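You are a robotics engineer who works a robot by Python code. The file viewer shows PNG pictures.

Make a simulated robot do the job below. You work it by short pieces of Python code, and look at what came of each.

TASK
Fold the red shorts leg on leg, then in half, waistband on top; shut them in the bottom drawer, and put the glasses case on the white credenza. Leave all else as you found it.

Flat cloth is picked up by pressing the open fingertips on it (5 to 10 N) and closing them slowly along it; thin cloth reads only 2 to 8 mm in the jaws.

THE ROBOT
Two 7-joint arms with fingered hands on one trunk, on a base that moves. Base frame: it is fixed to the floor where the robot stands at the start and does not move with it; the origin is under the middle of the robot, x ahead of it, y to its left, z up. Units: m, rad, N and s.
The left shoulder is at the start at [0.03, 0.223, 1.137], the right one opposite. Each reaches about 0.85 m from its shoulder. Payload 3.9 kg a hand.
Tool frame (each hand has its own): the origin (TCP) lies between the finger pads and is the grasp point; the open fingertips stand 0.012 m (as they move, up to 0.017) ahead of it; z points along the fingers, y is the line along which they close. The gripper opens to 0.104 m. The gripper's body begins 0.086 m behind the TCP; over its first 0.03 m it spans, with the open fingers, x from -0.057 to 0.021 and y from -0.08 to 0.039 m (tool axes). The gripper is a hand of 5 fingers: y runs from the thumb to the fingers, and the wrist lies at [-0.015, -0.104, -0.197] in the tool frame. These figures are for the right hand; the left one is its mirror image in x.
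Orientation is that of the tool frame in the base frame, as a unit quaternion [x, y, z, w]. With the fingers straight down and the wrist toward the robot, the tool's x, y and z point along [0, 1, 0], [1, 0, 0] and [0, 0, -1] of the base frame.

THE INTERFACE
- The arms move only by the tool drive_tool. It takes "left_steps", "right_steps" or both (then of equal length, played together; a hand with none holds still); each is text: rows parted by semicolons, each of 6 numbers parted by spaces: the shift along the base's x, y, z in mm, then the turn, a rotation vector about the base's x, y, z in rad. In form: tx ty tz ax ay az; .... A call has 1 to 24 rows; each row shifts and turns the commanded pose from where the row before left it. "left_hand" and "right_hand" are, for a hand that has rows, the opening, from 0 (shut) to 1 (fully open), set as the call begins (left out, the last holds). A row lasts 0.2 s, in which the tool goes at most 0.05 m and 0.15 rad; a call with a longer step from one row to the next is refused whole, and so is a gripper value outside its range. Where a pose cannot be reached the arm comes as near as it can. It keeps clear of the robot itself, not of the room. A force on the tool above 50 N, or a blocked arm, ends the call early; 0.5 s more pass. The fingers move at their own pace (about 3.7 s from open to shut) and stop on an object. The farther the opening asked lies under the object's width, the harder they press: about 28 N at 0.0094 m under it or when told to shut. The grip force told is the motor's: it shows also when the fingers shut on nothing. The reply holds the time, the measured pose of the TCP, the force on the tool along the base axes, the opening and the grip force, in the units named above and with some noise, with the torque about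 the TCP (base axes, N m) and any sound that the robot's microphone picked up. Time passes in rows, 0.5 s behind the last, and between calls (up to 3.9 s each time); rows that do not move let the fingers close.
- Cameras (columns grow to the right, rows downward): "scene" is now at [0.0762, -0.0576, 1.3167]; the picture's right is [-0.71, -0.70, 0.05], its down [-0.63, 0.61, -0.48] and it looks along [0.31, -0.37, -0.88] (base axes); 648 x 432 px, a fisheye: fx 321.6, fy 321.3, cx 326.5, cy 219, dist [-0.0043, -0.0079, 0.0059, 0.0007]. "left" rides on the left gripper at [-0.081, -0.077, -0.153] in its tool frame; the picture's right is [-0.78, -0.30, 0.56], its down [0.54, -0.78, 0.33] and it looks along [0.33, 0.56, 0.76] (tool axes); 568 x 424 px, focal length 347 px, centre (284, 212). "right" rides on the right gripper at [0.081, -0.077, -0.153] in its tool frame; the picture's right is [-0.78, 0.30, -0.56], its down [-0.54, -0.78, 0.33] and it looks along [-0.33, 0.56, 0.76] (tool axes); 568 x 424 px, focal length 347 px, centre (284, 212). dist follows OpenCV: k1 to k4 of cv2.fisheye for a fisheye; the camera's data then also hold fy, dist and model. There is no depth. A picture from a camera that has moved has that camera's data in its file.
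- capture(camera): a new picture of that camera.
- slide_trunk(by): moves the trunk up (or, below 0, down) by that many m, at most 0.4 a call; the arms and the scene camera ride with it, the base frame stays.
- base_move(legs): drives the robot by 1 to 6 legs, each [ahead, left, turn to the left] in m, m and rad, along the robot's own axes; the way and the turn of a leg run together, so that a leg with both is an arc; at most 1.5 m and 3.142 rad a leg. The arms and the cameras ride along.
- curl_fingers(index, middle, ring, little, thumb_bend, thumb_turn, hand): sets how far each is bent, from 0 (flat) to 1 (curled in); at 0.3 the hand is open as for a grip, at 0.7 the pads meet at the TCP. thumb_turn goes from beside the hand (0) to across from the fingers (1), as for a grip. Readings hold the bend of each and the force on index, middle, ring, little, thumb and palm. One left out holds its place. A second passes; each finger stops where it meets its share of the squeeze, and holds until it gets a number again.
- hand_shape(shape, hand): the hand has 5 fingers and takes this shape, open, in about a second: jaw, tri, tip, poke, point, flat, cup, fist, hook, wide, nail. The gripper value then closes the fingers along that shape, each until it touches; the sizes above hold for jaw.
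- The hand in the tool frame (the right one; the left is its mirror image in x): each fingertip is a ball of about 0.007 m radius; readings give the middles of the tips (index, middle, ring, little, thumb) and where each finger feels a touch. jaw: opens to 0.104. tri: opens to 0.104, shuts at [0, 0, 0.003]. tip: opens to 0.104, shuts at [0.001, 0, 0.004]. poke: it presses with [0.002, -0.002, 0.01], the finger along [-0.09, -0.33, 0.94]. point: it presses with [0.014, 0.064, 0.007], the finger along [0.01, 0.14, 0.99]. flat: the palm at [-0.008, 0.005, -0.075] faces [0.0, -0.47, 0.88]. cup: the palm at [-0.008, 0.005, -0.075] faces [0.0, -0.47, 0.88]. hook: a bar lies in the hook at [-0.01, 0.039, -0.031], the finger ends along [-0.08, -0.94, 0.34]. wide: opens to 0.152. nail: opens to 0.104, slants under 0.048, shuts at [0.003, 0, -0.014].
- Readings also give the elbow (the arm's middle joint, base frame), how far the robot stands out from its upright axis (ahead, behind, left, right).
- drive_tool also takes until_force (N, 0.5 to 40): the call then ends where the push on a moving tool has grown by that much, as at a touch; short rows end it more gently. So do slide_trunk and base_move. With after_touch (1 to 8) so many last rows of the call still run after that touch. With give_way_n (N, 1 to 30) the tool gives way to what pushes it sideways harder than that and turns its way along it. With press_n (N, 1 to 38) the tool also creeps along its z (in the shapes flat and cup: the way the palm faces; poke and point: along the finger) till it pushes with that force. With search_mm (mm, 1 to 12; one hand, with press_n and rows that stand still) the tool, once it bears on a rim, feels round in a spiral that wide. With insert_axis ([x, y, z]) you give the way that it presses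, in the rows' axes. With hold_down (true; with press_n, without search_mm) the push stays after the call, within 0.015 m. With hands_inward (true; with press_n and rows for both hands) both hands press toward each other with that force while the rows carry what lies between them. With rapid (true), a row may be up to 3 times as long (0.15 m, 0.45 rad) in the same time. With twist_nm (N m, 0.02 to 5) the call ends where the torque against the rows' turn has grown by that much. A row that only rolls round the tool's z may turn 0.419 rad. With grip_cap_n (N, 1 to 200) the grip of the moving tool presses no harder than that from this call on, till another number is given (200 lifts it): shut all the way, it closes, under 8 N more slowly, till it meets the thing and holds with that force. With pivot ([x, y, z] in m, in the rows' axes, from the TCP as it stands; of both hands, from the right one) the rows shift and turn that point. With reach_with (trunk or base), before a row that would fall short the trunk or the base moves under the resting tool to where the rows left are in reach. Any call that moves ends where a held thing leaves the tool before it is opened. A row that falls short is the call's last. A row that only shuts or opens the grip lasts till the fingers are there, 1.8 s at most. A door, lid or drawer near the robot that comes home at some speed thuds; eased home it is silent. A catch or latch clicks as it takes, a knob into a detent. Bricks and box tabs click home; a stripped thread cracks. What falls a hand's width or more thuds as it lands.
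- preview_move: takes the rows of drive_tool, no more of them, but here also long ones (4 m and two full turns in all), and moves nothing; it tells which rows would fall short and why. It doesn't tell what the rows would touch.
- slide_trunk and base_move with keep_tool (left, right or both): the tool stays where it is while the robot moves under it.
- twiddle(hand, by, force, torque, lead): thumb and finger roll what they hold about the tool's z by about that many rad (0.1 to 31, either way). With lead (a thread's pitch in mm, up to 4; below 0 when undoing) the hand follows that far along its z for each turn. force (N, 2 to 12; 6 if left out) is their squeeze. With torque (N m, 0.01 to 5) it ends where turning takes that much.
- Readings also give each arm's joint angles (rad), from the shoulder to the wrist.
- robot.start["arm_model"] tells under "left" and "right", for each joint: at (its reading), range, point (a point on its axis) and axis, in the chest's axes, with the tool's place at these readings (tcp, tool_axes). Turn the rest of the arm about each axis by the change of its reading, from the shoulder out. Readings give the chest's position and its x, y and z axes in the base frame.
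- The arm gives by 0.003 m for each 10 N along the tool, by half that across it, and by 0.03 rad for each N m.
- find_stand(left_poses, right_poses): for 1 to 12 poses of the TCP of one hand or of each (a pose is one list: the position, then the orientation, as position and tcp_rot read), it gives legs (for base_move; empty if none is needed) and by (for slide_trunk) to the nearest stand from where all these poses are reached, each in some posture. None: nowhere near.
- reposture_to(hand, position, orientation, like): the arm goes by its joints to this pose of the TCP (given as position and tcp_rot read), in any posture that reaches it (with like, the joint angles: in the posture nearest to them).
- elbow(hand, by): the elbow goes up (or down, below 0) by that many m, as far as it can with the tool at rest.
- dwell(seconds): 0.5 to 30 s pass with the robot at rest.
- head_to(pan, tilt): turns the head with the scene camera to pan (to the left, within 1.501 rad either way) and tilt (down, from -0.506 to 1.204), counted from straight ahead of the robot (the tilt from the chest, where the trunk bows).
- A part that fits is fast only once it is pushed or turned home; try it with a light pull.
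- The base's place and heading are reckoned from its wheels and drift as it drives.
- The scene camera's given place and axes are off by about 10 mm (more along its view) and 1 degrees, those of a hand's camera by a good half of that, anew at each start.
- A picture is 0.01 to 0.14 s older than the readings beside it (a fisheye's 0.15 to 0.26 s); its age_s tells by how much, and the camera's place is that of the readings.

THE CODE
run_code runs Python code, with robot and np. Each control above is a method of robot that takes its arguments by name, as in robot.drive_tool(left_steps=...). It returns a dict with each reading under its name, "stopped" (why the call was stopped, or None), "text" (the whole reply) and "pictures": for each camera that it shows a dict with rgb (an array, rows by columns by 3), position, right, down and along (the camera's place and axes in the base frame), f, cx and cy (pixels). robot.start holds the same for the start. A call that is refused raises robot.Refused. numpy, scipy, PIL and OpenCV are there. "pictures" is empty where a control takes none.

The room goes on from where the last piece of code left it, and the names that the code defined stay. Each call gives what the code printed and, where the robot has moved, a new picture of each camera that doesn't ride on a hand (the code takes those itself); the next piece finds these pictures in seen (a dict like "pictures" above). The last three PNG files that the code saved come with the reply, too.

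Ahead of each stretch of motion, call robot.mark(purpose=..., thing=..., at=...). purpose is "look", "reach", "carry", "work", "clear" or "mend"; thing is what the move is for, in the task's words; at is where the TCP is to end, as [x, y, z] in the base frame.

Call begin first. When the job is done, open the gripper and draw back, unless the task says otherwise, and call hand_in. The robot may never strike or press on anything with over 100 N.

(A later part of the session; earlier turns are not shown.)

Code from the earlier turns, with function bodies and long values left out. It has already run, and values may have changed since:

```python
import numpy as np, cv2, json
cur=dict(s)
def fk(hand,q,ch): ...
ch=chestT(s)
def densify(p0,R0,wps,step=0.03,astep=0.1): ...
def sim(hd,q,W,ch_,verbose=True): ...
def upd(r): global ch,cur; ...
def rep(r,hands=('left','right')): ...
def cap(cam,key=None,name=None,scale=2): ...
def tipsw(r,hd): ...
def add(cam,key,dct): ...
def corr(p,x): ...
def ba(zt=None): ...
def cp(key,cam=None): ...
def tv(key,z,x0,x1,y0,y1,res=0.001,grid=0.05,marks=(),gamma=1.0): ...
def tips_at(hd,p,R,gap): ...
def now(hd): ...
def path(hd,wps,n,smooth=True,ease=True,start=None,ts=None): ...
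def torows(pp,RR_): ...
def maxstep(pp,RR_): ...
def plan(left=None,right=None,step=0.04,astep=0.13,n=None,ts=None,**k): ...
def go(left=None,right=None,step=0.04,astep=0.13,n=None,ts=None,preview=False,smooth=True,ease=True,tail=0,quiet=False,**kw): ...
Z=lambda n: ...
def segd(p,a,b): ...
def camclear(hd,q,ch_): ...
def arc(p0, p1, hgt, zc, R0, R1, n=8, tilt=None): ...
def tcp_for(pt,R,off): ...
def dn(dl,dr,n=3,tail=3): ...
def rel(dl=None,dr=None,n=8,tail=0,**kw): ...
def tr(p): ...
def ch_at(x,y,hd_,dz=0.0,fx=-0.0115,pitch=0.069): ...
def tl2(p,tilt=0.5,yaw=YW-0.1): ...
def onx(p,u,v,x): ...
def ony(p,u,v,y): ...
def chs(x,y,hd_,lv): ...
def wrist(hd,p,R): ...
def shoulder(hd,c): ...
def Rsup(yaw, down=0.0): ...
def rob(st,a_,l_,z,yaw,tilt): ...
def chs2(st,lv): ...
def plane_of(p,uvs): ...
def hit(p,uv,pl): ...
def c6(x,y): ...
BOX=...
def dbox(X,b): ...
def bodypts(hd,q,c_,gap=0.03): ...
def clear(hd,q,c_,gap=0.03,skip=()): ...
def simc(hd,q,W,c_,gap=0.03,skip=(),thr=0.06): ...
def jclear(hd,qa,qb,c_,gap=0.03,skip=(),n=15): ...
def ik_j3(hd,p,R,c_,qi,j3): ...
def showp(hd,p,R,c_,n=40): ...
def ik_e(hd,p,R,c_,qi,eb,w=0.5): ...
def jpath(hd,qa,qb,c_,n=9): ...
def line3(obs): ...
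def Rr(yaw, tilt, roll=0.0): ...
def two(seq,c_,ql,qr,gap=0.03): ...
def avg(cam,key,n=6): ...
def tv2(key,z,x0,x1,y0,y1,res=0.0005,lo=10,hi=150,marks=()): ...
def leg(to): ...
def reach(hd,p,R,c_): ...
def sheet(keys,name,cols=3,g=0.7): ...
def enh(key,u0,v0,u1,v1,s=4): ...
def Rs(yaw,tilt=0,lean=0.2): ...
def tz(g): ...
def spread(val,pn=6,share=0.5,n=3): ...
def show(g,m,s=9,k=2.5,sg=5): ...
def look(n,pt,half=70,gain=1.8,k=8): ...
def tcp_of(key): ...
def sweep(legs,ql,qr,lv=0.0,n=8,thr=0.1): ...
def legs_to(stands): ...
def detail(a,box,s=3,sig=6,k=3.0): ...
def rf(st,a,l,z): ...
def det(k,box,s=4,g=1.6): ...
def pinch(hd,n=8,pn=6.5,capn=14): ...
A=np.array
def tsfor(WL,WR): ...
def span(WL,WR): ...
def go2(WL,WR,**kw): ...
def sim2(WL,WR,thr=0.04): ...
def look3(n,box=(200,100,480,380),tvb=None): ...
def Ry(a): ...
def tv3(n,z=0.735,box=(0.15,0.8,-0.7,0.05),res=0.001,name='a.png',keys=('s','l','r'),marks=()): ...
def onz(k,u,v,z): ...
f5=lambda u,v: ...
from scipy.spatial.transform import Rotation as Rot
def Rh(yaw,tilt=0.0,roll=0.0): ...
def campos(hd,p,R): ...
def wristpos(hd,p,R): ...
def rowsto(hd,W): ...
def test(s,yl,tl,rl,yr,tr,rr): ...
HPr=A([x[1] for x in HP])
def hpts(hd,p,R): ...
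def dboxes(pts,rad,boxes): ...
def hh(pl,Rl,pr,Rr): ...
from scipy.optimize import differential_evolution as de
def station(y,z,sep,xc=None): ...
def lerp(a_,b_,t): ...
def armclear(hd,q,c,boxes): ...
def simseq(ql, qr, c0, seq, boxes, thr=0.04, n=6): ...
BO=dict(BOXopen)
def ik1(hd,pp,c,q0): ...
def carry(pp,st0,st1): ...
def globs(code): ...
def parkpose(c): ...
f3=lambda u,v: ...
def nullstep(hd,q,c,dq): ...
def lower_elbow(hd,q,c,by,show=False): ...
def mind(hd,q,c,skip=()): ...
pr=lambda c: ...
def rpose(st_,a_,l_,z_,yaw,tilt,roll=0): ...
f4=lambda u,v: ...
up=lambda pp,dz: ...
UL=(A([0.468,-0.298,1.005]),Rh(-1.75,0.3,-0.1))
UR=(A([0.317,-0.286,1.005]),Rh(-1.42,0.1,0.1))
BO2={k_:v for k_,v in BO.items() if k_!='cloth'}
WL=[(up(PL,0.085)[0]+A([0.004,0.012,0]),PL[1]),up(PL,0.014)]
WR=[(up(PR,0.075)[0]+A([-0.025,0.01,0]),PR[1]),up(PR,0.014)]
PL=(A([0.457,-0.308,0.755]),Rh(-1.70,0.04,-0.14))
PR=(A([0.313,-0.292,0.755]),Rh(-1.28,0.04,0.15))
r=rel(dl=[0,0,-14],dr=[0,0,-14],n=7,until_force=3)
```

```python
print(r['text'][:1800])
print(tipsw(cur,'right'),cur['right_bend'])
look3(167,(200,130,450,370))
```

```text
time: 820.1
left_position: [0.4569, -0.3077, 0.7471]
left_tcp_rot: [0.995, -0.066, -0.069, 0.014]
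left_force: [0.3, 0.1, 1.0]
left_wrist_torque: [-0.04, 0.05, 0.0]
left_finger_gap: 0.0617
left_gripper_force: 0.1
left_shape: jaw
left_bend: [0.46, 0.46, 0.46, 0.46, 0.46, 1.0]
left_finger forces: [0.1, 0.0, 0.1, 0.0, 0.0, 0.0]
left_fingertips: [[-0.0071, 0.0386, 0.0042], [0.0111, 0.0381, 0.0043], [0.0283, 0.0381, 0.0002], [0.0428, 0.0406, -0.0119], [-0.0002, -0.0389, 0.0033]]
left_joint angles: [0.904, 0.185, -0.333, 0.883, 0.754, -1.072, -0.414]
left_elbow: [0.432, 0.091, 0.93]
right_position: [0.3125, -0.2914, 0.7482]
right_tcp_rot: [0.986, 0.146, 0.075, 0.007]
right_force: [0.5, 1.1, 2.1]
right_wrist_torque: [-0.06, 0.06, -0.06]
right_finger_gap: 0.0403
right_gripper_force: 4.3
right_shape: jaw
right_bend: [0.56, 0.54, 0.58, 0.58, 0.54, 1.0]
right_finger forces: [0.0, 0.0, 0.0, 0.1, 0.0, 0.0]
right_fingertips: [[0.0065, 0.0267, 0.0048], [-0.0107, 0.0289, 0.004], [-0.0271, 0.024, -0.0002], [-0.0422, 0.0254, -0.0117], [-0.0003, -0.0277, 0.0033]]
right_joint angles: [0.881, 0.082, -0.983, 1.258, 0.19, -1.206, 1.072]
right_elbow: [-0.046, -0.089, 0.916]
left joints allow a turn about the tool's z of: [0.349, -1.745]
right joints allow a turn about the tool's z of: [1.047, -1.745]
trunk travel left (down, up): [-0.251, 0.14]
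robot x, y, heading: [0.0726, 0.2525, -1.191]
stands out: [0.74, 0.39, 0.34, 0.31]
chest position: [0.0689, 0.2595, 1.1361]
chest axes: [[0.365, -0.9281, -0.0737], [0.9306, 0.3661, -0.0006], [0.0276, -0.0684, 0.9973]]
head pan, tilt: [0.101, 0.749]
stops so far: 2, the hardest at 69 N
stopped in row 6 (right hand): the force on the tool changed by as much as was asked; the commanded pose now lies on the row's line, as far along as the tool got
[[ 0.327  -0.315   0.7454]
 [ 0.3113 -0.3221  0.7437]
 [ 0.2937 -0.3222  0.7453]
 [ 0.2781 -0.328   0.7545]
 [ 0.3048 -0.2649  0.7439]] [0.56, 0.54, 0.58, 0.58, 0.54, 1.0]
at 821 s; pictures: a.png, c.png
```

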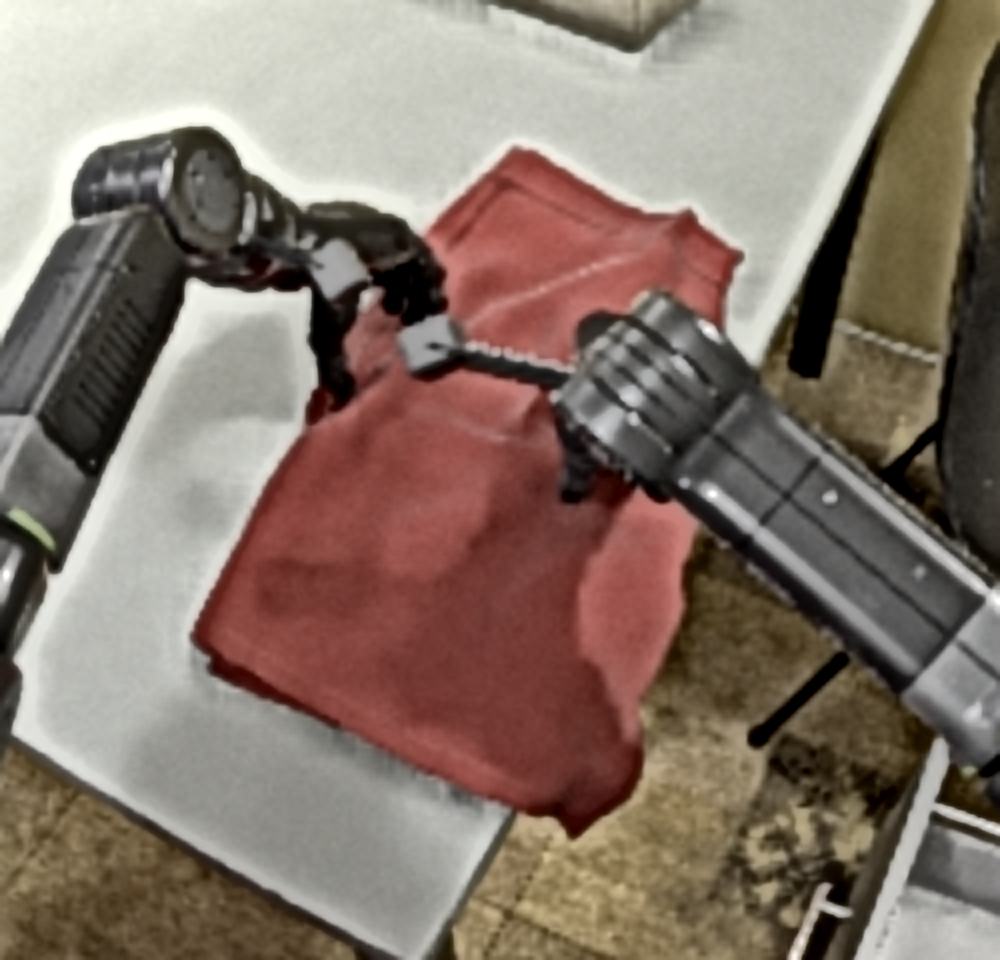

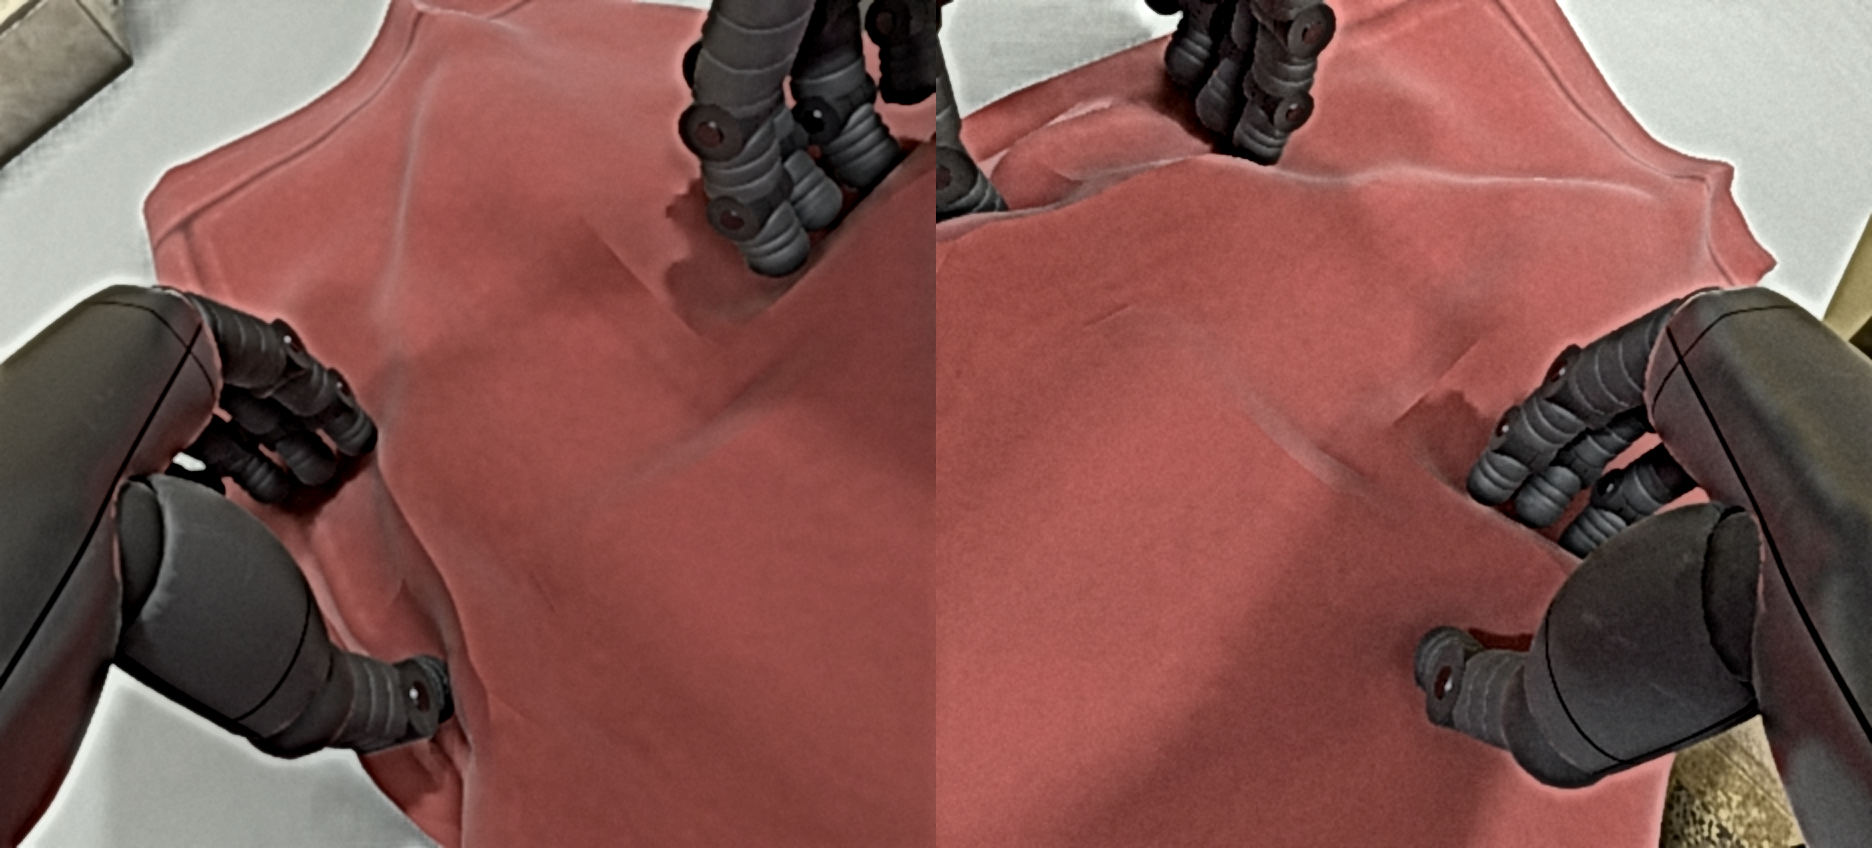

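```python
r=rel(dl=[0,0,0],dr=[0,0,0],n=5,press_n=6.5,left_hand=0.6,right_hand=0.63)
print(tipsw(cur,'right'),cur['right_bend']); print(tipsw(cur,'left'))
look3(168,(200,130,450,370))
```

```text
t 822.9 stopped None {'left_mean force': [0.89, 0.37, 5.69], 'right_mean force': [-0.22, 0.09, 4.49], "left joints allow a turn about the tool's z of": [0.349, -1.571], "right joints allow a turn about the tool's z of": [1.047, -1.745], 'stops so far': '2, the hardest at 69 N'}
left p [0.4559, -0.3086, 0.7453] q [0.995, -0.066, -0.068, 0.014] F [1.0, 0.6, 5.9] gap 0.0626 grip 0.1 ff [0.0, 0.1, 0.0, 0.0, 0.0, 0.0]
     j [0.909, 0.18, -0.335, 0.864, 0.754, -1.061, -0.422] elbow [0.431, 0.089, 0.931]
right p [0.3134, -0.2914, 0.7465] q [0.986, 0.146, 0.076, 0.006] F [-1.3, 0.6, 6.4] gap 0.0657 grip 0.1 ff [0.0, 0.1, 0.0, 0.0, 0.1, 0.0]
     j [0.883, 0.077, -0.981, 1.243, 0.192, -1.196, 1.068] elbow [-0.043, -0.089, 0.916]
base [0.0726, 0.2526, -1.191] chest [0.0681, 0.2607, 1.1361] trunk [-0.251, 0.14] out [0.74, 0.39, 0.34, 0.31]
[[ 0.3317 -0.3285  0.745 ]
 [ 0.3148 -0.3332  0.7422]
 [ 0.2988 -0.3389  0.7427]
 [ 0.284  -0.3441  0.7542]
 [ 0.3019 -0.2508  0.7421]] [0.45, 0.45, 0.44, 0.45, 0.45, 0.99]
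[[ 0.4434 -0.346   0.7435]
 [ 0.4611 -0.3493  0.7404]
 [ 0.4787 -0.3501  0.7427]
 [ 0.4943 -0.3543  0.7529]
 [ 0.4613 -0.2684  0.7412]]
at 823 s; pictures: scene, a.png, c.png
```

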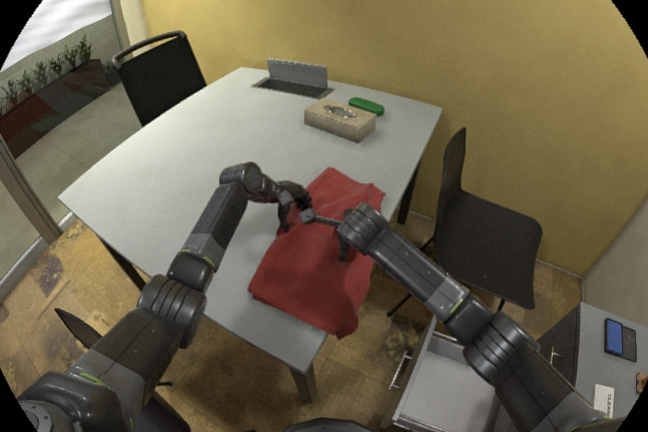

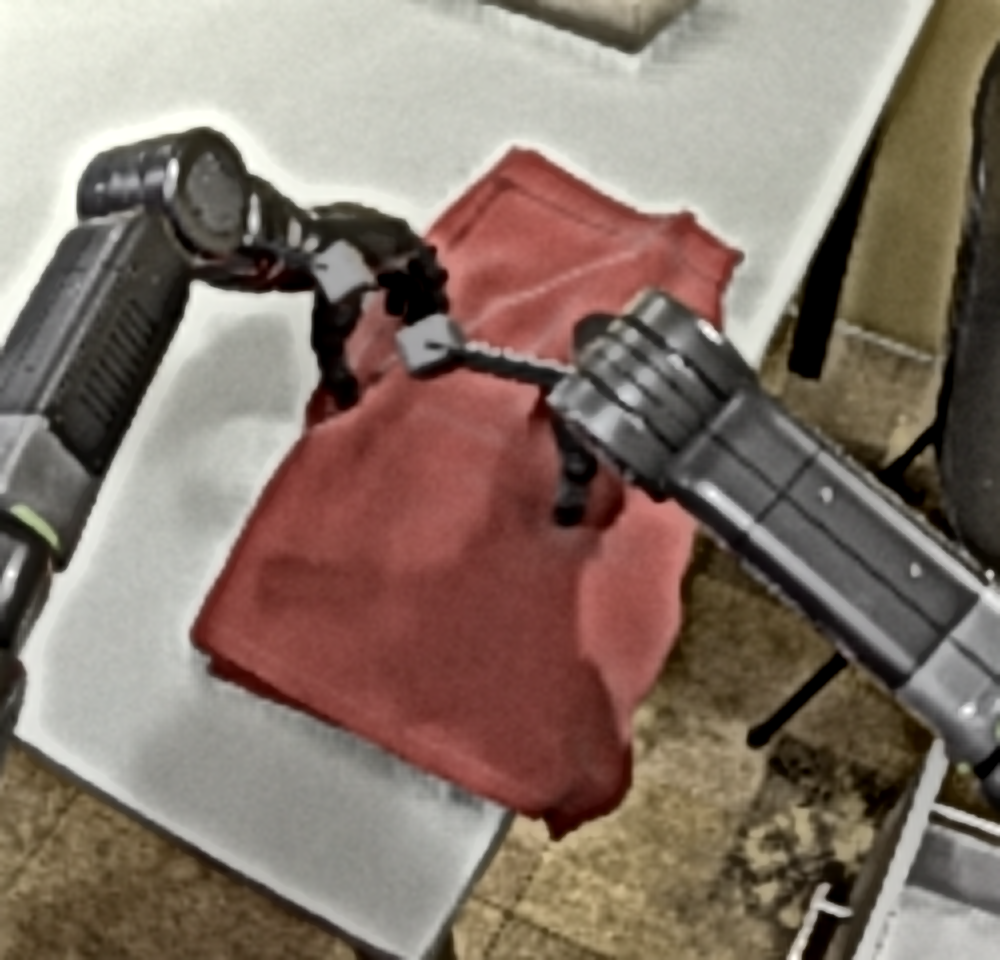

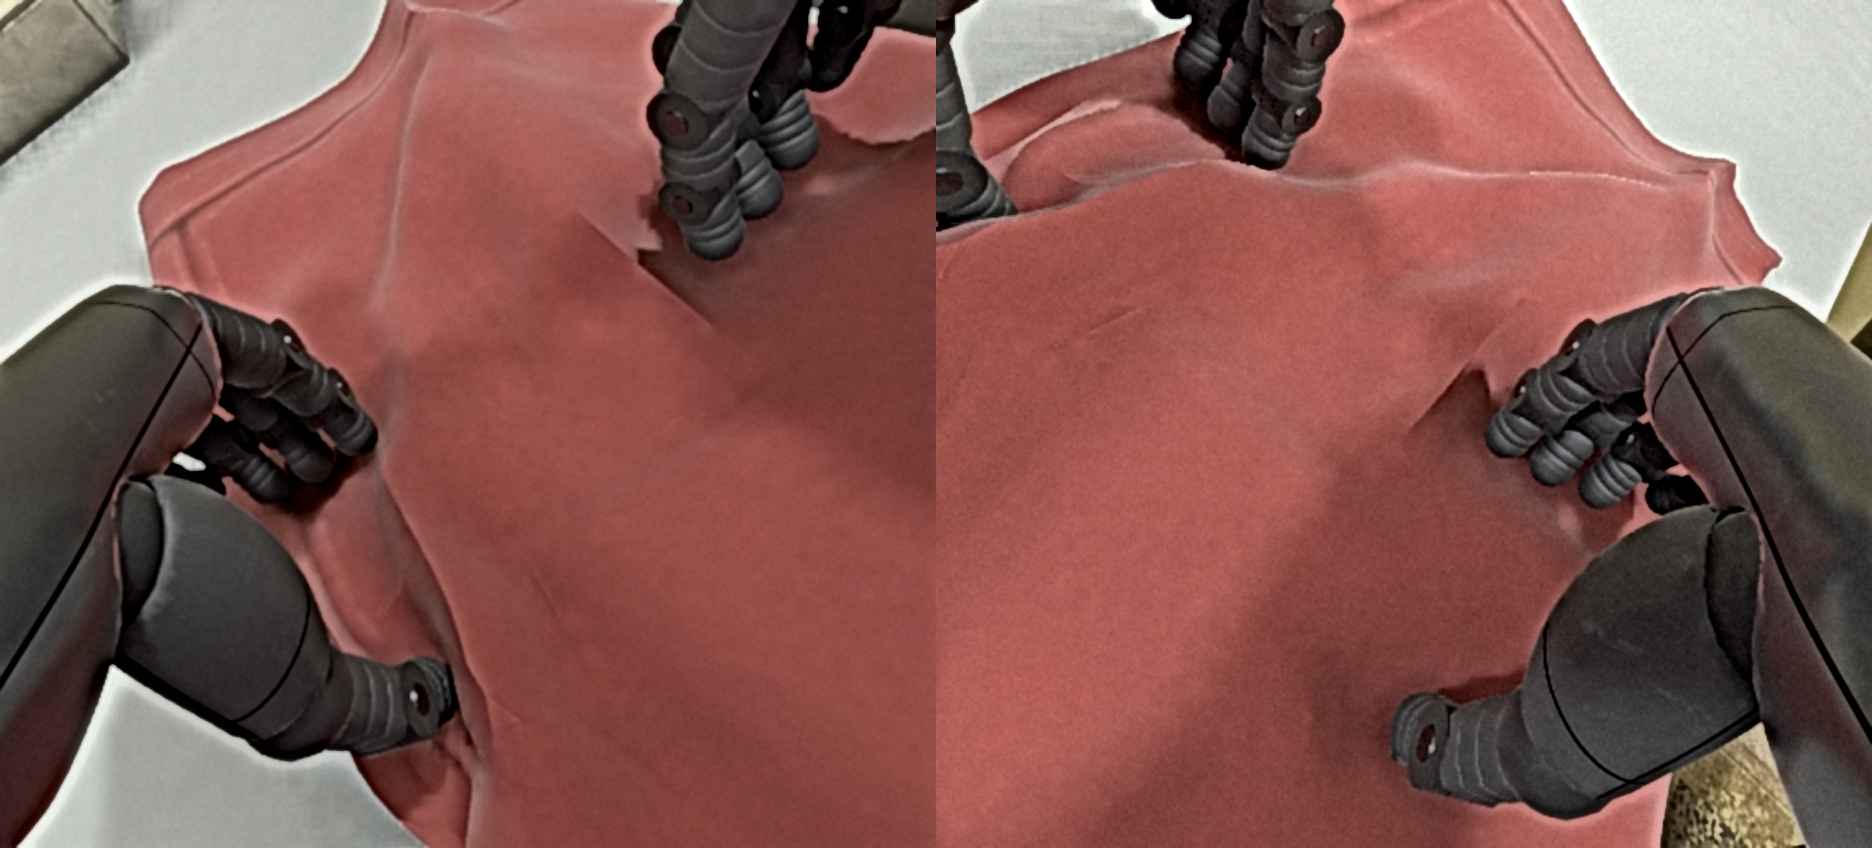

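```python
r=pinch(['left','right'],n=14,pn=6.5,capn=14)
robot.mark(purpose='work',thing='red shorts',at=[0.457,-0.305,0.83])
pl,Rl=now('left'); pr_,Rr=now('right')
r=go(left=[(A([pl[0],pl[1]+0.002,0.83]),Rl)],right=[(A([pr_[0],pr_[1]+0.001,0.83]),Rr)],step=0.012)
look3(169,(200,120,450,370))
```

```text
t 828.9 stopped None {'left_mean force': [-0.1, -0.1, 6.69], 'right_mean force': [0.41, 1.16, 7.07], "left joints allow a turn about the tool's z of": [0.349, -1.571], "right joints allow a turn about the tool's z of": [1.047, -1.745], 'stops so far': '2, the hardest at 69 N'}
left p [0.4558, -0.3094, 0.7461] q [0.995, -0.067, -0.071, 0.017] F [-0.3, 0.0, 7.0] gap 0.0 grip 14.0 ff [0.1, 0.0, 0.0, 0.0, 0.1, 0.1]
     j [0.909, 0.18, -0.33, 0.862, 0.761, -1.058, -0.426] elbow [0.431, 0.089, 0.931]
right p [0.3142, -0.2915, 0.7484] q [0.986, 0.146, 0.077, 0.007] F [0.2, 1.1, 6.5] gap 0.0009 grip 14.0 ff [0.0, 0.1, 0.0, 0.0, 0.0, 0.0]
     j [0.883, 0.075, -0.979, 1.244, 0.19, -1.197, 1.068] elbow [-0.043, -0.089, 0.916]
base [0.0726, 0.2525, -1.191] chest [0.0681, 0.2606, 1.1362] trunk [-0.251, 0.14] out [0.72, 0.39, 0.34, 0.31]
t 831.1 stopped None {"left joints allow a turn about the tool's z of": [0.698, -1.92], "right joints allow a turn about the tool's z of": [1.396, -1.92], 'stops so far': '2, the hardest at 69 N'}
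left p [0.4562, -0.3063, 0.8249] q [0.995, -0.067, -0.071, 0.015] F [-0.2, 0.6, -1.0] gap 0.0 grip 13.9 ff [0.0, 0.0, 0.0, 0.1, 0.1, 0.0]
     j [0.953, 0.22, -0.328, 1.061, 0.74, -1.255, -0.288] elbow [0.446, 0.088, 0.944]
right p [0.3138, -0.2911, 0.826] q [0.986, 0.146, 0.075, 0.008] F [0.8, 0.8, -1.1] gap 0.0 grip 14.6 ff [0.0, 0.0, 0.1, 0.0, 0.0, 0.1]
     j [0.96, 0.082, -0.916, 1.391, 0.244, -1.396, 1.026] elbow [-0.04, -0.105, 0.937]
base [0.0726, 0.2526, -1.191] chest [0.0692, 0.259, 1.1361] trunk [-0.251, 0.14] out [0.72, 0.39, 0.36, 0.31]
at 831 s; pictures: scene, a.png, c.png
```

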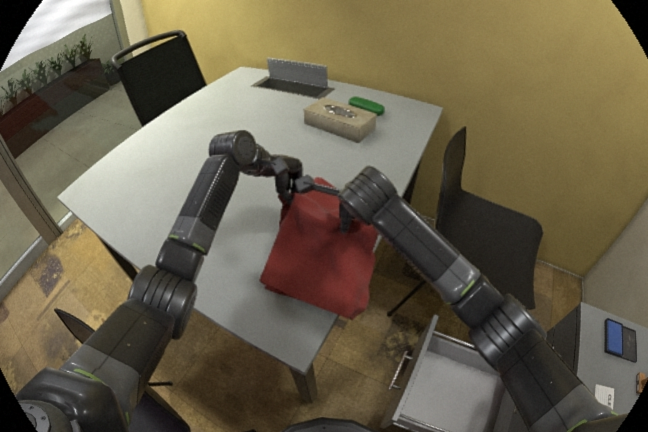

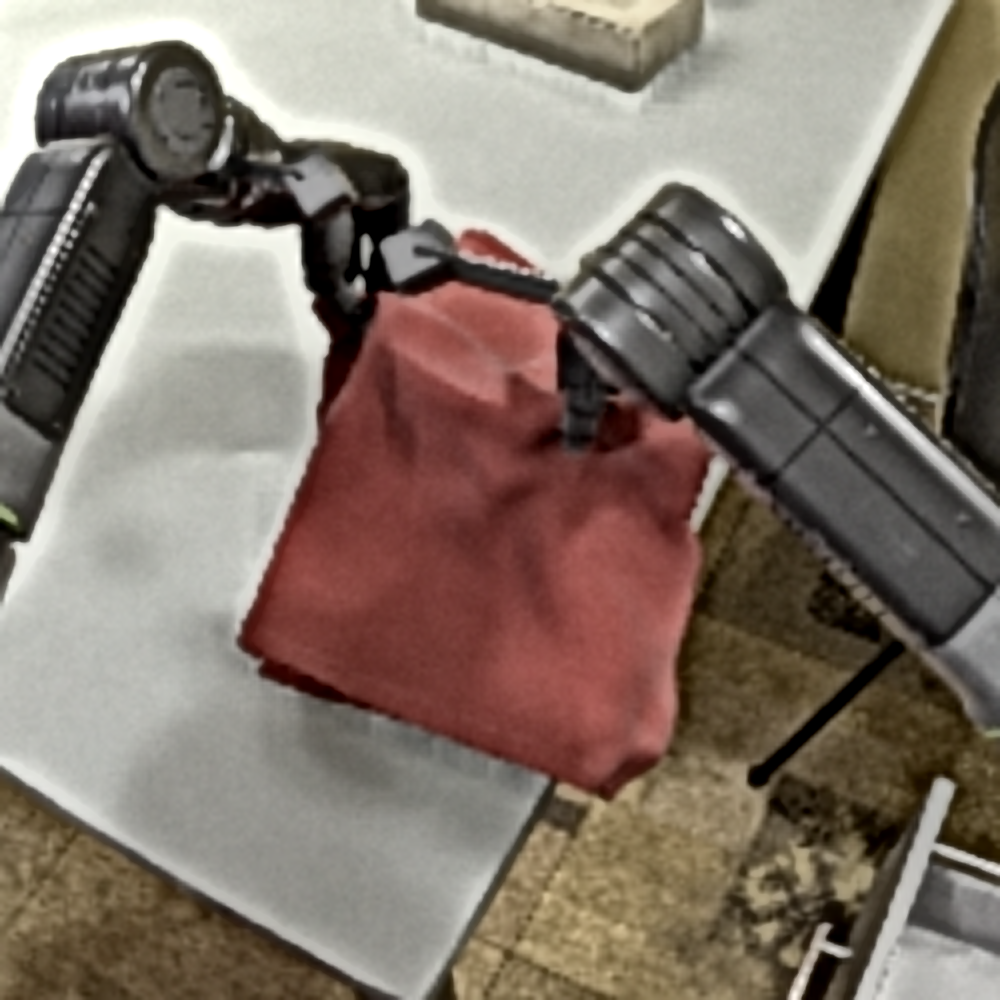

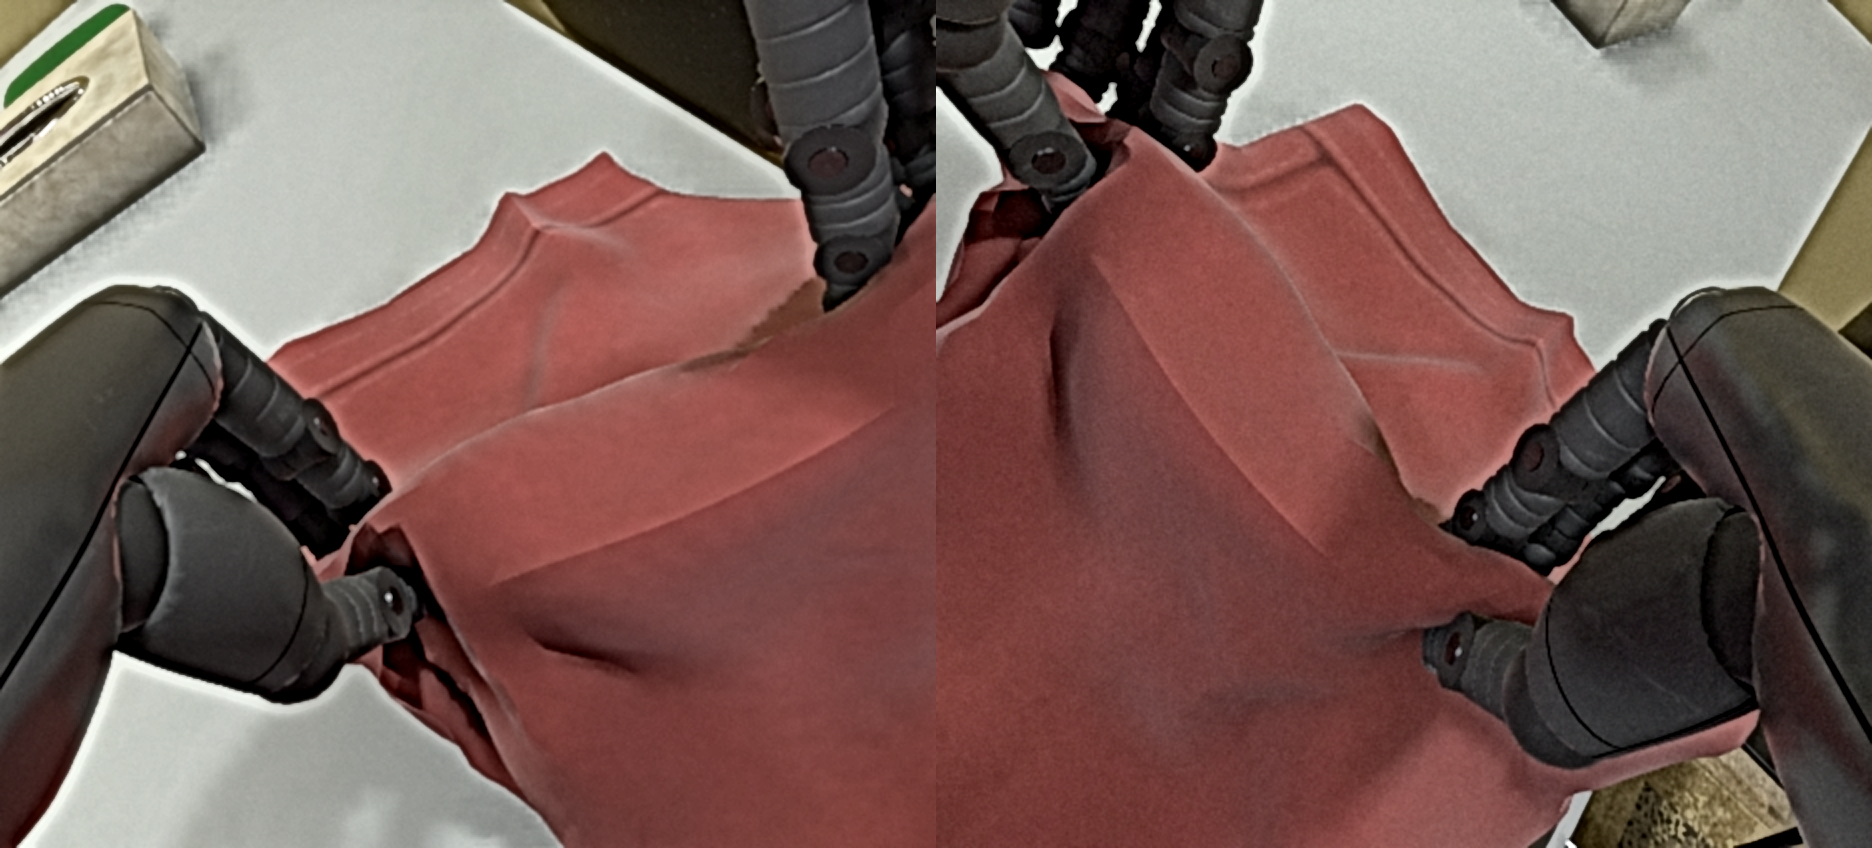

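```python
UL=(A([0.459,-0.298,1.0]),Rh(-1.75,0.25,-0.12)); UR=(A([0.313,-0.286,1.0]),Rh(-1.40,0.05,0.13))
ql_,qr_,_=simseq(A(cur['left_joint angles']),A(cur['right_joint angles']),ch,[(None,UL,UR)],BO2,thr=0.06)
robot.mark(purpose='work',thing='red shorts',at=[0.459,-0.298,1.0])
r=go(left=[UL],right=[UR],step=0.016)
look3(170,(200,60,480,340))
```

```text
l [ 0.459 -0.298  1.   ] [ 1.08  0.28 -0.24  1.35  0.83 -1.44 -0.2 ] mrg 0.57 err 0.000 elb [0.48 0.08 0.98]
   r [ 0.313 -0.286  1.   ] [ 1.24 -0.01 -0.8   1.46  0.31 -1.8   1.05] mrg 0.21 err 0.000 elb [ 0.01 -0.14  1.02]
      hh 0.014 {}
t 835.3 stopped None {"left joints allow a turn about the tool's z of": [1.047, -2.443], "right joints allow a turn about the tool's z of": [1.396, -2.269], 'stops so far': '2, the hardest at 69 N'}
left p [0.4587, -0.2978, 0.9994] q [0.986, -0.095, -0.07, 0.118] F [-0.7, 0.7, -1.1] gap 0.0 grip 13.9 ff [0.0, 0.1, 0.0, 0.0, 0.0, 0.0]
     j [1.077, 0.286, -0.239, 1.351, 0.836, -1.443, -0.199] elbow [0.473, 0.08, 0.98]
right p [0.3128, -0.2857, 1.0005] q [0.994, 0.088, 0.068, 0.019] F [1.4, 0.6, -1.8] gap 0.0 grip 14.1 ff [0.1, 0.1, 0.0, 0.0, 0.0, 0.0]
     j [1.339, 0.066, -0.948, 1.456, 0.473, -1.756, 1.175] elbow [-0.015, -0.1539, 1.046]
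base [0.0726, 0.2526, -1.191] chest [0.0697, 0.2586, 1.1355] trunk [-0.251, 0.14] out [0.7, 0.39, 0.38, 0.3]
at 836 s; pictures: scene, a.png, c.png
```

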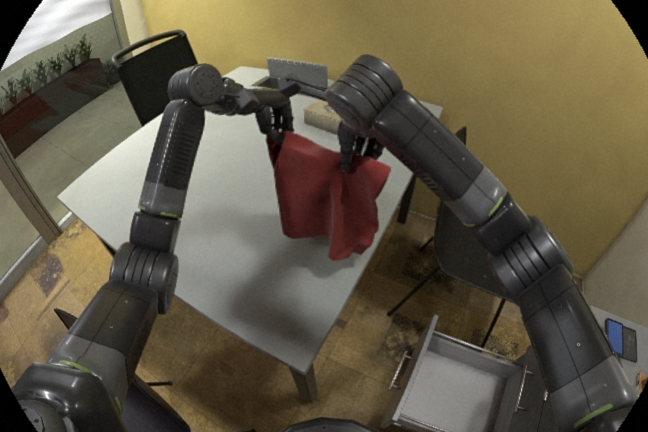

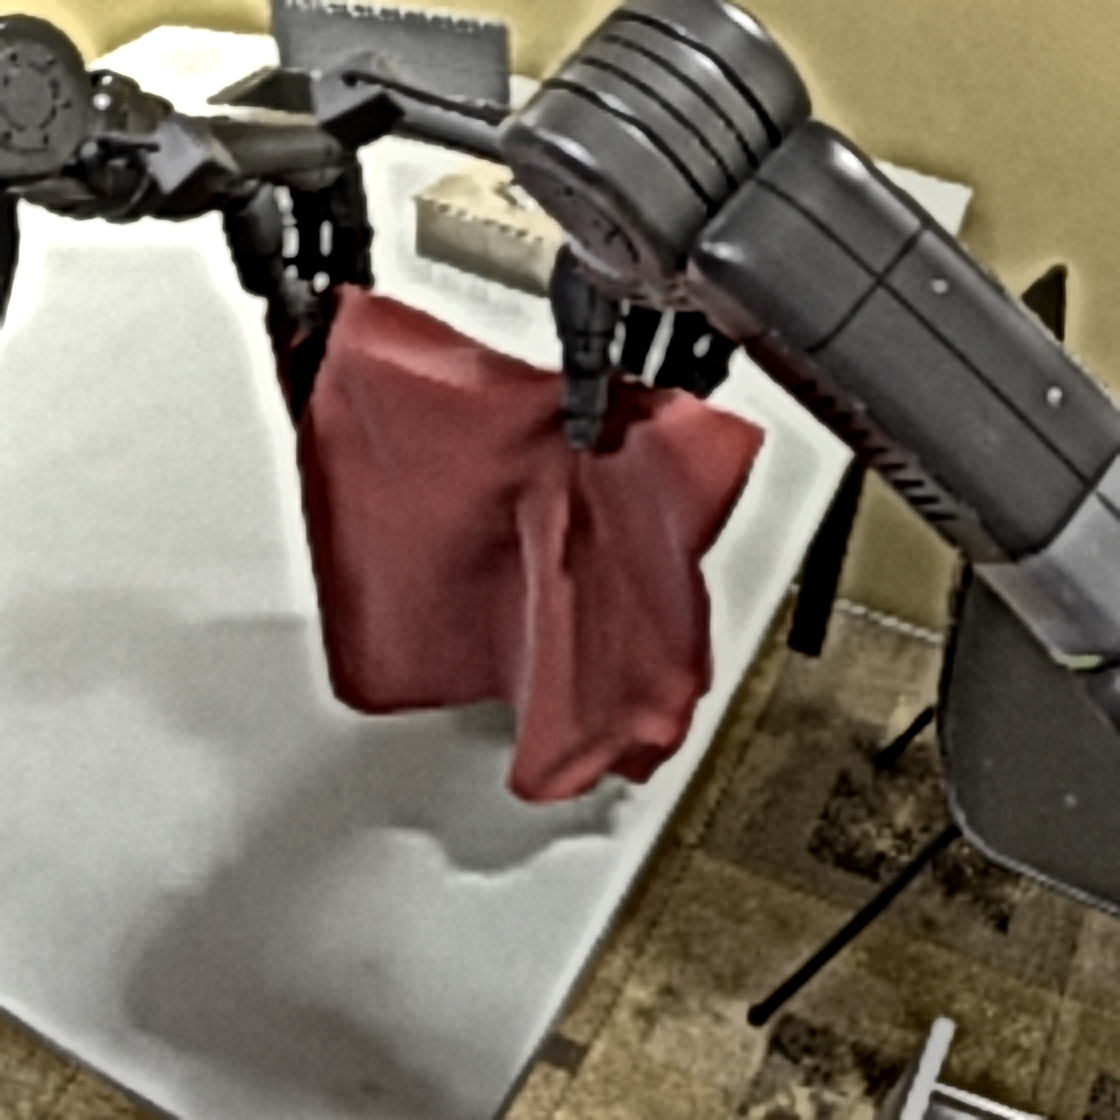

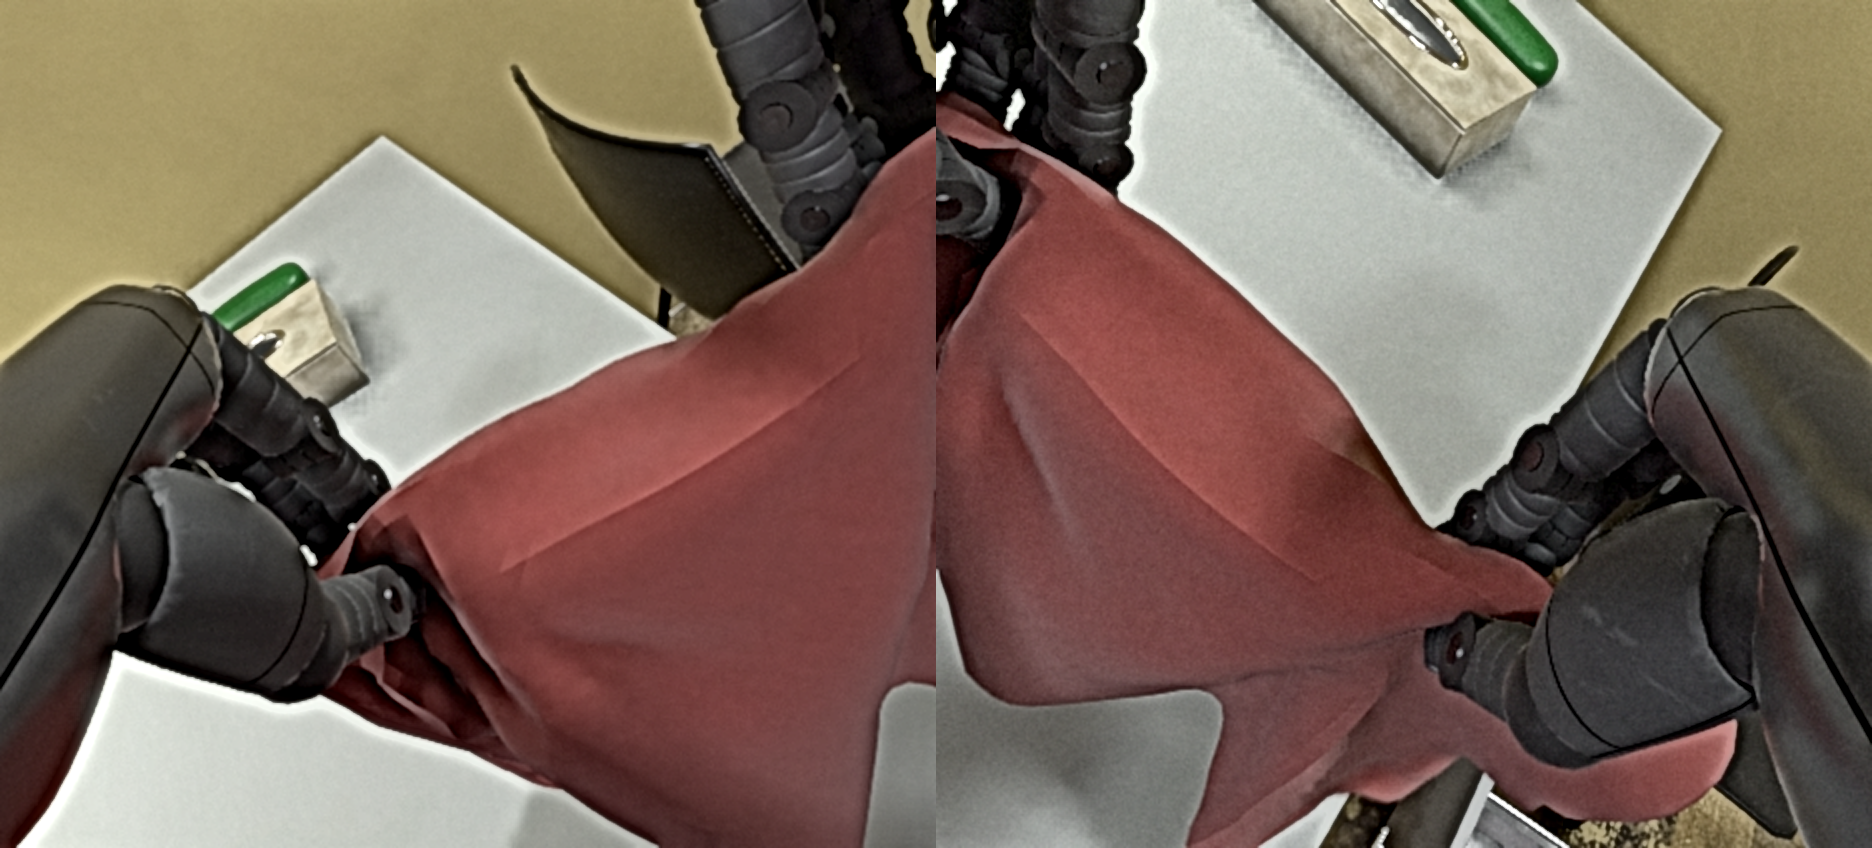

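```python
BO.pop('cloth',None)
BO['dfront']=((-0.011,-0.466,0.04),(0.009,-0.046,0.3)); BO['dinner']=((-0.024,-0.44,0.04),(-0.011,-0.075,0.2))
BO['h1']=((-0.39,-0.34,0.56),(-0.346,-0.167,0.58)); BO['h2']=((-0.39,-0.34,0.394),(-0.346,-0.167,0.41))
BOX.clear(); BOX.update(BO)
def station(y,z,sep,xc=None,rr0=-0.1):
    def f_(v,ret=False):
        x,yl,tl,rl,yr,tr,rr=v
        pl=A([x+sep/2,y,z]); pr=A([x-sep/2,y,z]); Rl=Rh(yl,tl,rl); Rr=Rh(yr,tr,rr)
        dl=dboxes(hpts('left',pl,Rl),HPr,BO); dr=dboxes(hpts('right',pr,Rr),HPr,BO); d=hh(pl,Rl,pr,Rr)
        m=min(min(dl.values()),min(dr.values()),d+0.008)
        if ret: return min(dl,key=dl.get),round(min(dl.values()),3),min(dr,key=dr.get),round(min(dr.values()),3),round(d,3)
        return -min(m,0.022)+0.01*((yl+1.7)**2+(yr+1.3)**2+(tl-0.1)**2+(tr-0.1)**2+(rl+0.1)**2+2*(rr-rr0)**2)
    s_=de(f_,[(-0.24,-0.15) if xc is None else (xc-1e-4,xc+1e-4),(-2.2,-1.3),(-0.5,0.5),(-0.35,0.3),(-2.0,-1.0),(-0.5,0.5),(-0.3,0.3)],seed=1,maxiter=70,popsize=12,tol=1e-6)
    print(y,z,sep,np.round(s_.x,3),f_(s_.x,True))
for y,z in [(-0.36,0.5),(-0.39,0.33),(-0.30,0.21),(-0.23,0.14),(-0.18,0.11)]:
    station(y,z,0.147,xc=-0.18)
```

```text
-0.36 0.5 0.147 [-0.18  -1.722  0.057 -0.157 -1.253  0.156 -0.091] ('seat', np.float64(0.139), 'h1', np.float64(0.038), np.float64(0.014))
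-0.39 0.33 0.147 [-0.18  -1.713  0.054 -0.156 -1.258  0.162 -0.093] ('dfront', np.float64(0.057), 'h1', np.float64(0.035), np.float64(0.014))
-0.3 0.21 0.147 [-0.18  -1.721  0.041 -0.166 -1.27   0.153 -0.122] ('dfront', np.float64(0.024), 'h2', np.float64(0.022), np.float64(0.014))
-0.23 0.14 0.147 [-0.18  -1.731 -0.071 -0.094 -1.24   0.099 -0.065] ('dinner', np.float64(0.022), 'dnear', np.float64(0.022), np.float64(0.014))
-0.18 0.11 0.147 [-0.18  -1.671 -0.198 -0.08  -1.144 -0.099  0.14 ] ('dinner', np.float64(0.022), 'dnear', np.float64(0.022), np.float64(0.014))
at 836 s; pictures: none, as the robot has not moved
```

```python
S2=(-0.045,0.26,-1.78); c2=chs2(S2,0)
ql=A(cur['left_joint angles']); qr=A(cur['right_joint angles'])
st=tuple(cur['robot x, y, heading'])
cc=carry((ch[0],ch[1]),st,S2)
print(fk('left',ql,cc)[0],fk('right',qr,cc)[0])
def LR(xc,y,z,L,R_,sep=0.147): return (A([xc+sep/2,y,z]),Rh(*L)),(A([xc-sep/2,y,z]),Rh(*R_))
s1=[(None,(A([-0.07,-0.385,0.86]),Rh(-2.1,0.15,-0.14)),(A([-0.205,-0.328,0.86]),Rh(-1.65,0.15,0.05))),(None,*LR(-0.165,-0.35,0.60,(-1.72,0.08,-0.15),(-1.27,0.18,-0.09)))]
ql1,qr1,_=simseq(ql,qr,cc,s1,BO,thr=0.05)
qr2=lower_elbow('right',qr1,cc,0.1); ql2=lower_elbow('left',ql1,cc,0.1); print(np.round(qr2,2),fk('right',qr2,cc)[2][3],np.round(ql2,2),fk('left',ql2,cc)[2][3])
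cdn=carry((A([-0.1532,0.1701,0.8453]),Rot.from_rotvec([0,0,-2.443]).as_matrix()@Rot.from_rotvec([0,1.08,0]).as_matrix()),(-0.0659,0.2438,-2.443),S2)
print(chs2(S2,-0.25)[0],cdn[0])
cdn=chs2(S2,-0.262); print(cdn[0],cdn[1][:,0])
s2=[(chs2(S2,-0.1),*LR(-0.165,-0.35,0.515,(-1.72,0.08,-0.15),(-1.27,0.18,-0.09))),(chs2(S2,-0.2),*LR(-0.165,-0.35,0.43,(-1.72,0.08,-0.15),(-1.27,0.18,-0.09))),(cdn,*LR(-0.165,-0.35,0.35,(-1.72,0.08,-0.15),(-1.27,0.18,-0.09))),
 (None,*LR(-0.17,-0.39,0.315,(-1.72,0.06,-0.15),(-1.27,0.16,-0.09))),(None,*LR(-0.173,-0.30,0.21,(-1.72,0.04,-0.15),(-1.27,0.15,-0.11))),(None,*LR(-0.175,-0.23,0.14,(-1.73,-0.07,-0.09),(-1.24,0.08,-0.06))),(None,*LR(-0.175,-0.18,0.11,(-1.68,-0.2,-0.08),(-1.17,-0.1,0.1)))]
_=simseq(ql2,qr2,cc,s2,BO,thr=0.04)
```

```text
[-0.0278 -0.4122  0.9999] [-0.142  -0.3215  1.0017]
   l [-0.07  -0.385  0.86 ] [ 0.81  0.19 -0.34  1.44  0.51 -1.27  0.08] mrg 0.59 err 0.000 elb [ 0.17 -0.06  0.91]
   r [-0.205 -0.328  0.86 ] [ 1.08  0.34 -1.06  1.54  0.45 -1.25  0.89] mrg 0.74 err 0.000 elb [-0.42  0.03  0.97]
      hh 0.013 {}
   l [-0.092 -0.35   0.6  ] [ 0.56 -0.03 -0.35  0.94 -0.07 -0.69  0.52] mrg 0.37 err 0.000 elb [0.11 0.02 0.85]
   r [-0.238 -0.35   0.6  ] [ 0.95  0.15 -1.38  0.67  0.64 -0.28  0.39] mrg 0.56 err 0.000 elb [-0.35  0.03  0.93]
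      hh 0.010 {}
[ 0.69 -0.11 -0.16  0.67  0.35 -0.5  -0.58] [-0.2721  0.0678  0.879 ] [ 0.54 -0.1  -0.21  0.94 -0.12 -0.69  0.41] [0.0972 0.0286 0.8499]
[-0.0721  0.1323  0.8624] [-0.0684  0.1482  0.8453]
[-0.0721  0.1323  0.8624] [-0.1122 -0.5285 -0.8415]
   l [-0.092 -0.35   0.515] [ 0.56 -0.1  -0.21  0.95 -0.12 -0.69  0.4 ] mrg 0.30 err 0.000 elb [0.1  0.03 0.76]
   r [-0.238 -0.35   0.515] [ 0.7  -0.11 -0.16  0.71  0.34 -0.52 -0.56] mrg 0.29 err 0.000 elb [-0.27  0.07  0.79]
      hh 0.012 {}
   l [-0.092 -0.35   0.43 ] [ 0.74 -0.1  -0.22  1.42 -0.15 -0.89  0.36] mrg 0.30 err 0.000 elb [0.1  0.04 0.62]
   r [-0.238 -0.35   0.43 ] [ 0.82 -0.11 -0.14  1.28  0.19 -0.76 -0.47] mrg 0.29 err 0.000 elb [-0.27  0.08  0.63]
      hh 0.012 {'ra:h1': 0.034, 'rh:h1': 0.034}
   l [-0.092 -0.35   0.35 ] [ 1.05 -0.12 -0.21  1.65 -0.18 -0.99  0.32] mrg 0.28 err 0.000 elb [0.09 0.04 0.51]
   r [-0.238 -0.35   0.35 ] [ 1.13 -0.13 -0.14  1.53  0.14 -0.89 -0.46] mrg 0.27 err 0.000 elb [-0.26  0.09  0.51]
      hh 0.012 {'ra:h1': 0.029, 'rh:h1': 0.029}
   l [-0.097 -0.39   0.315] [ 1.19 -0.12 -0.18  1.39 -0.15 -0.88  0.33] mrg 0.28 err 0.000 elb [ 0.09 -0.    0.51]
   r [-0.244 -0.39   0.315] [ 1.28 -0.14 -0.13  1.24  0.17 -0.76 -0.48] mrg 0.27 err 0.000 elb [-0.27  0.04  0.52]
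      hh 0.011 {'ra:h1': 0.039, 'rh:h1': 0.039}
   l [-0.099 -0.3    0.21 ] [ 0.99 -0.16 -0.19  1.24 -0.29 -0.58  0.42] mrg 0.24 err 0.000 elb [0.09 0.06 0.51]
   r [-0.246 -0.3    0.21 ] [ 1.07 -0.07 -0.17  1.16  0.25 -0.47 -0.56] mrg 0.33 err 0.000 elb [-0.28  0.11  0.51]
      hh 0.011 {'lh:dfront': 0.019, 'ra:h2': 0.026, 'rh:h2': 0.026, 'lh:dinner': 0.03}
   l [-0.102 -0.23   0.14 ] [ 0.96 -0.23 -0.13  1.04 -0.5  -0.48  0.52] mrg 0.17 err 0.000 elb [0.07 0.08 0.51]
   r [-0.248 -0.23   0.14 ] [ 1.03  0.03 -0.29  1.01  0.47 -0.34 -0.64] mrg 0.43 err 0.000 elb [-0.3   0.13  0.5 ]
      hh 0.010 {'lh:dfront': 0.018, 'lh:dinner': 0.017, 'ra:h2': 0.026, 'rh:h2': 0.027, 'la:dfront': 0.021, 'rh:dnear': 0.025}
   l [-0.102 -0.18   0.11 ] [ 0.94 -0.28 -0.09  0.95 -0.57 -0.52  0.58] mrg 0.12 err 0.000 elb [0.05 0.08 0.51]
   r [-0.248 -0.18   0.11 ] [ 1.07  0.1  -0.36  0.91  0.67 -0.51 -0.7 ] mrg 0.50 err 0.000 elb [-0.33  0.12  0.51]
      hh 0.008 {'la:dfront': 0.018, 'lh:dfront': 0.017, 'lh:dinner': 0.017, 'rh:dnear': 0.019, 'ra:cab': 0.028, 'lh:dnear': 0.023, 'ra:dnear': 0.034, 'rh:cab': 0.036}
at 836 s; pictures: none, as the robot has not moved
```

```python
robot.mark(purpose='carry',thing='red shorts',at=[-0.102,-0.18,0.11])
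lg=legs_to([S2]); print(lg)
_=sweep(lg,A(cur['left_joint angles']),A(cur['right_joint angles']),n=4)
r=robot.base_move(legs=lg); upd(r); rep(r)
look3(171,(200,60,480,432))
```

```text
[[-0.017645752635805412, -0.11824385745367398, -0.589]]
[ 0.04  0.25 -1.34] L [ 0.35 -0.35  1.01] {} R [ 0.21 -0.31  1.01] {}
[ 0.01  0.25 -1.49] L [ 0.23 -0.39  1.01] {} R [ 0.09 -0.33  1.01] {}
[-0.02  0.25 -1.63] L [ 0.1  -0.41  1.01] {} R [-0.02 -0.33  1.01] {}
[-0.05  0.26 -1.78] L [-0.02 -0.41  1.01] {} R [-0.14 -0.32  1.01] {}
t 838.4 stopped None {'stops so far': '2, the hardest at 69 N'}
left p [-0.0281, -0.4112, 1.0001] q [0.916, -0.377, -0.102, 0.092] F [-0.4, 0.9, -1.3] gap 0.0 grip 14.0 ff [0.0, 0.0, 0.0, 0.0, 0.0, 0.0]
     j [1.077, 0.286, -0.239, 1.353, 0.836, -1.443, -0.199] elbow [0.195, -0.105, 0.98]
right p [-0.1431, -0.3201, 1.0003] q [0.976, -0.205, 0.061, 0.038] F [1.4, -0.4, -1.8] gap 0.0 grip 13.7 ff [0.0, 0.0, 0.1, 0.0, 0.0, 0.0]
     j [1.337, 0.068, -0.948, 1.457, 0.473, -1.754, 1.175] elbow [-0.342, -0.029, 1.046]
base [-0.0412, 0.2608, -1.788] chest [-0.0422, 0.2674, 1.1355] trunk [-0.251, 0.141] out [0.7, 0.39, 0.38, 0.3]
at 839 s; pictures: scene, a.png, c.png
```

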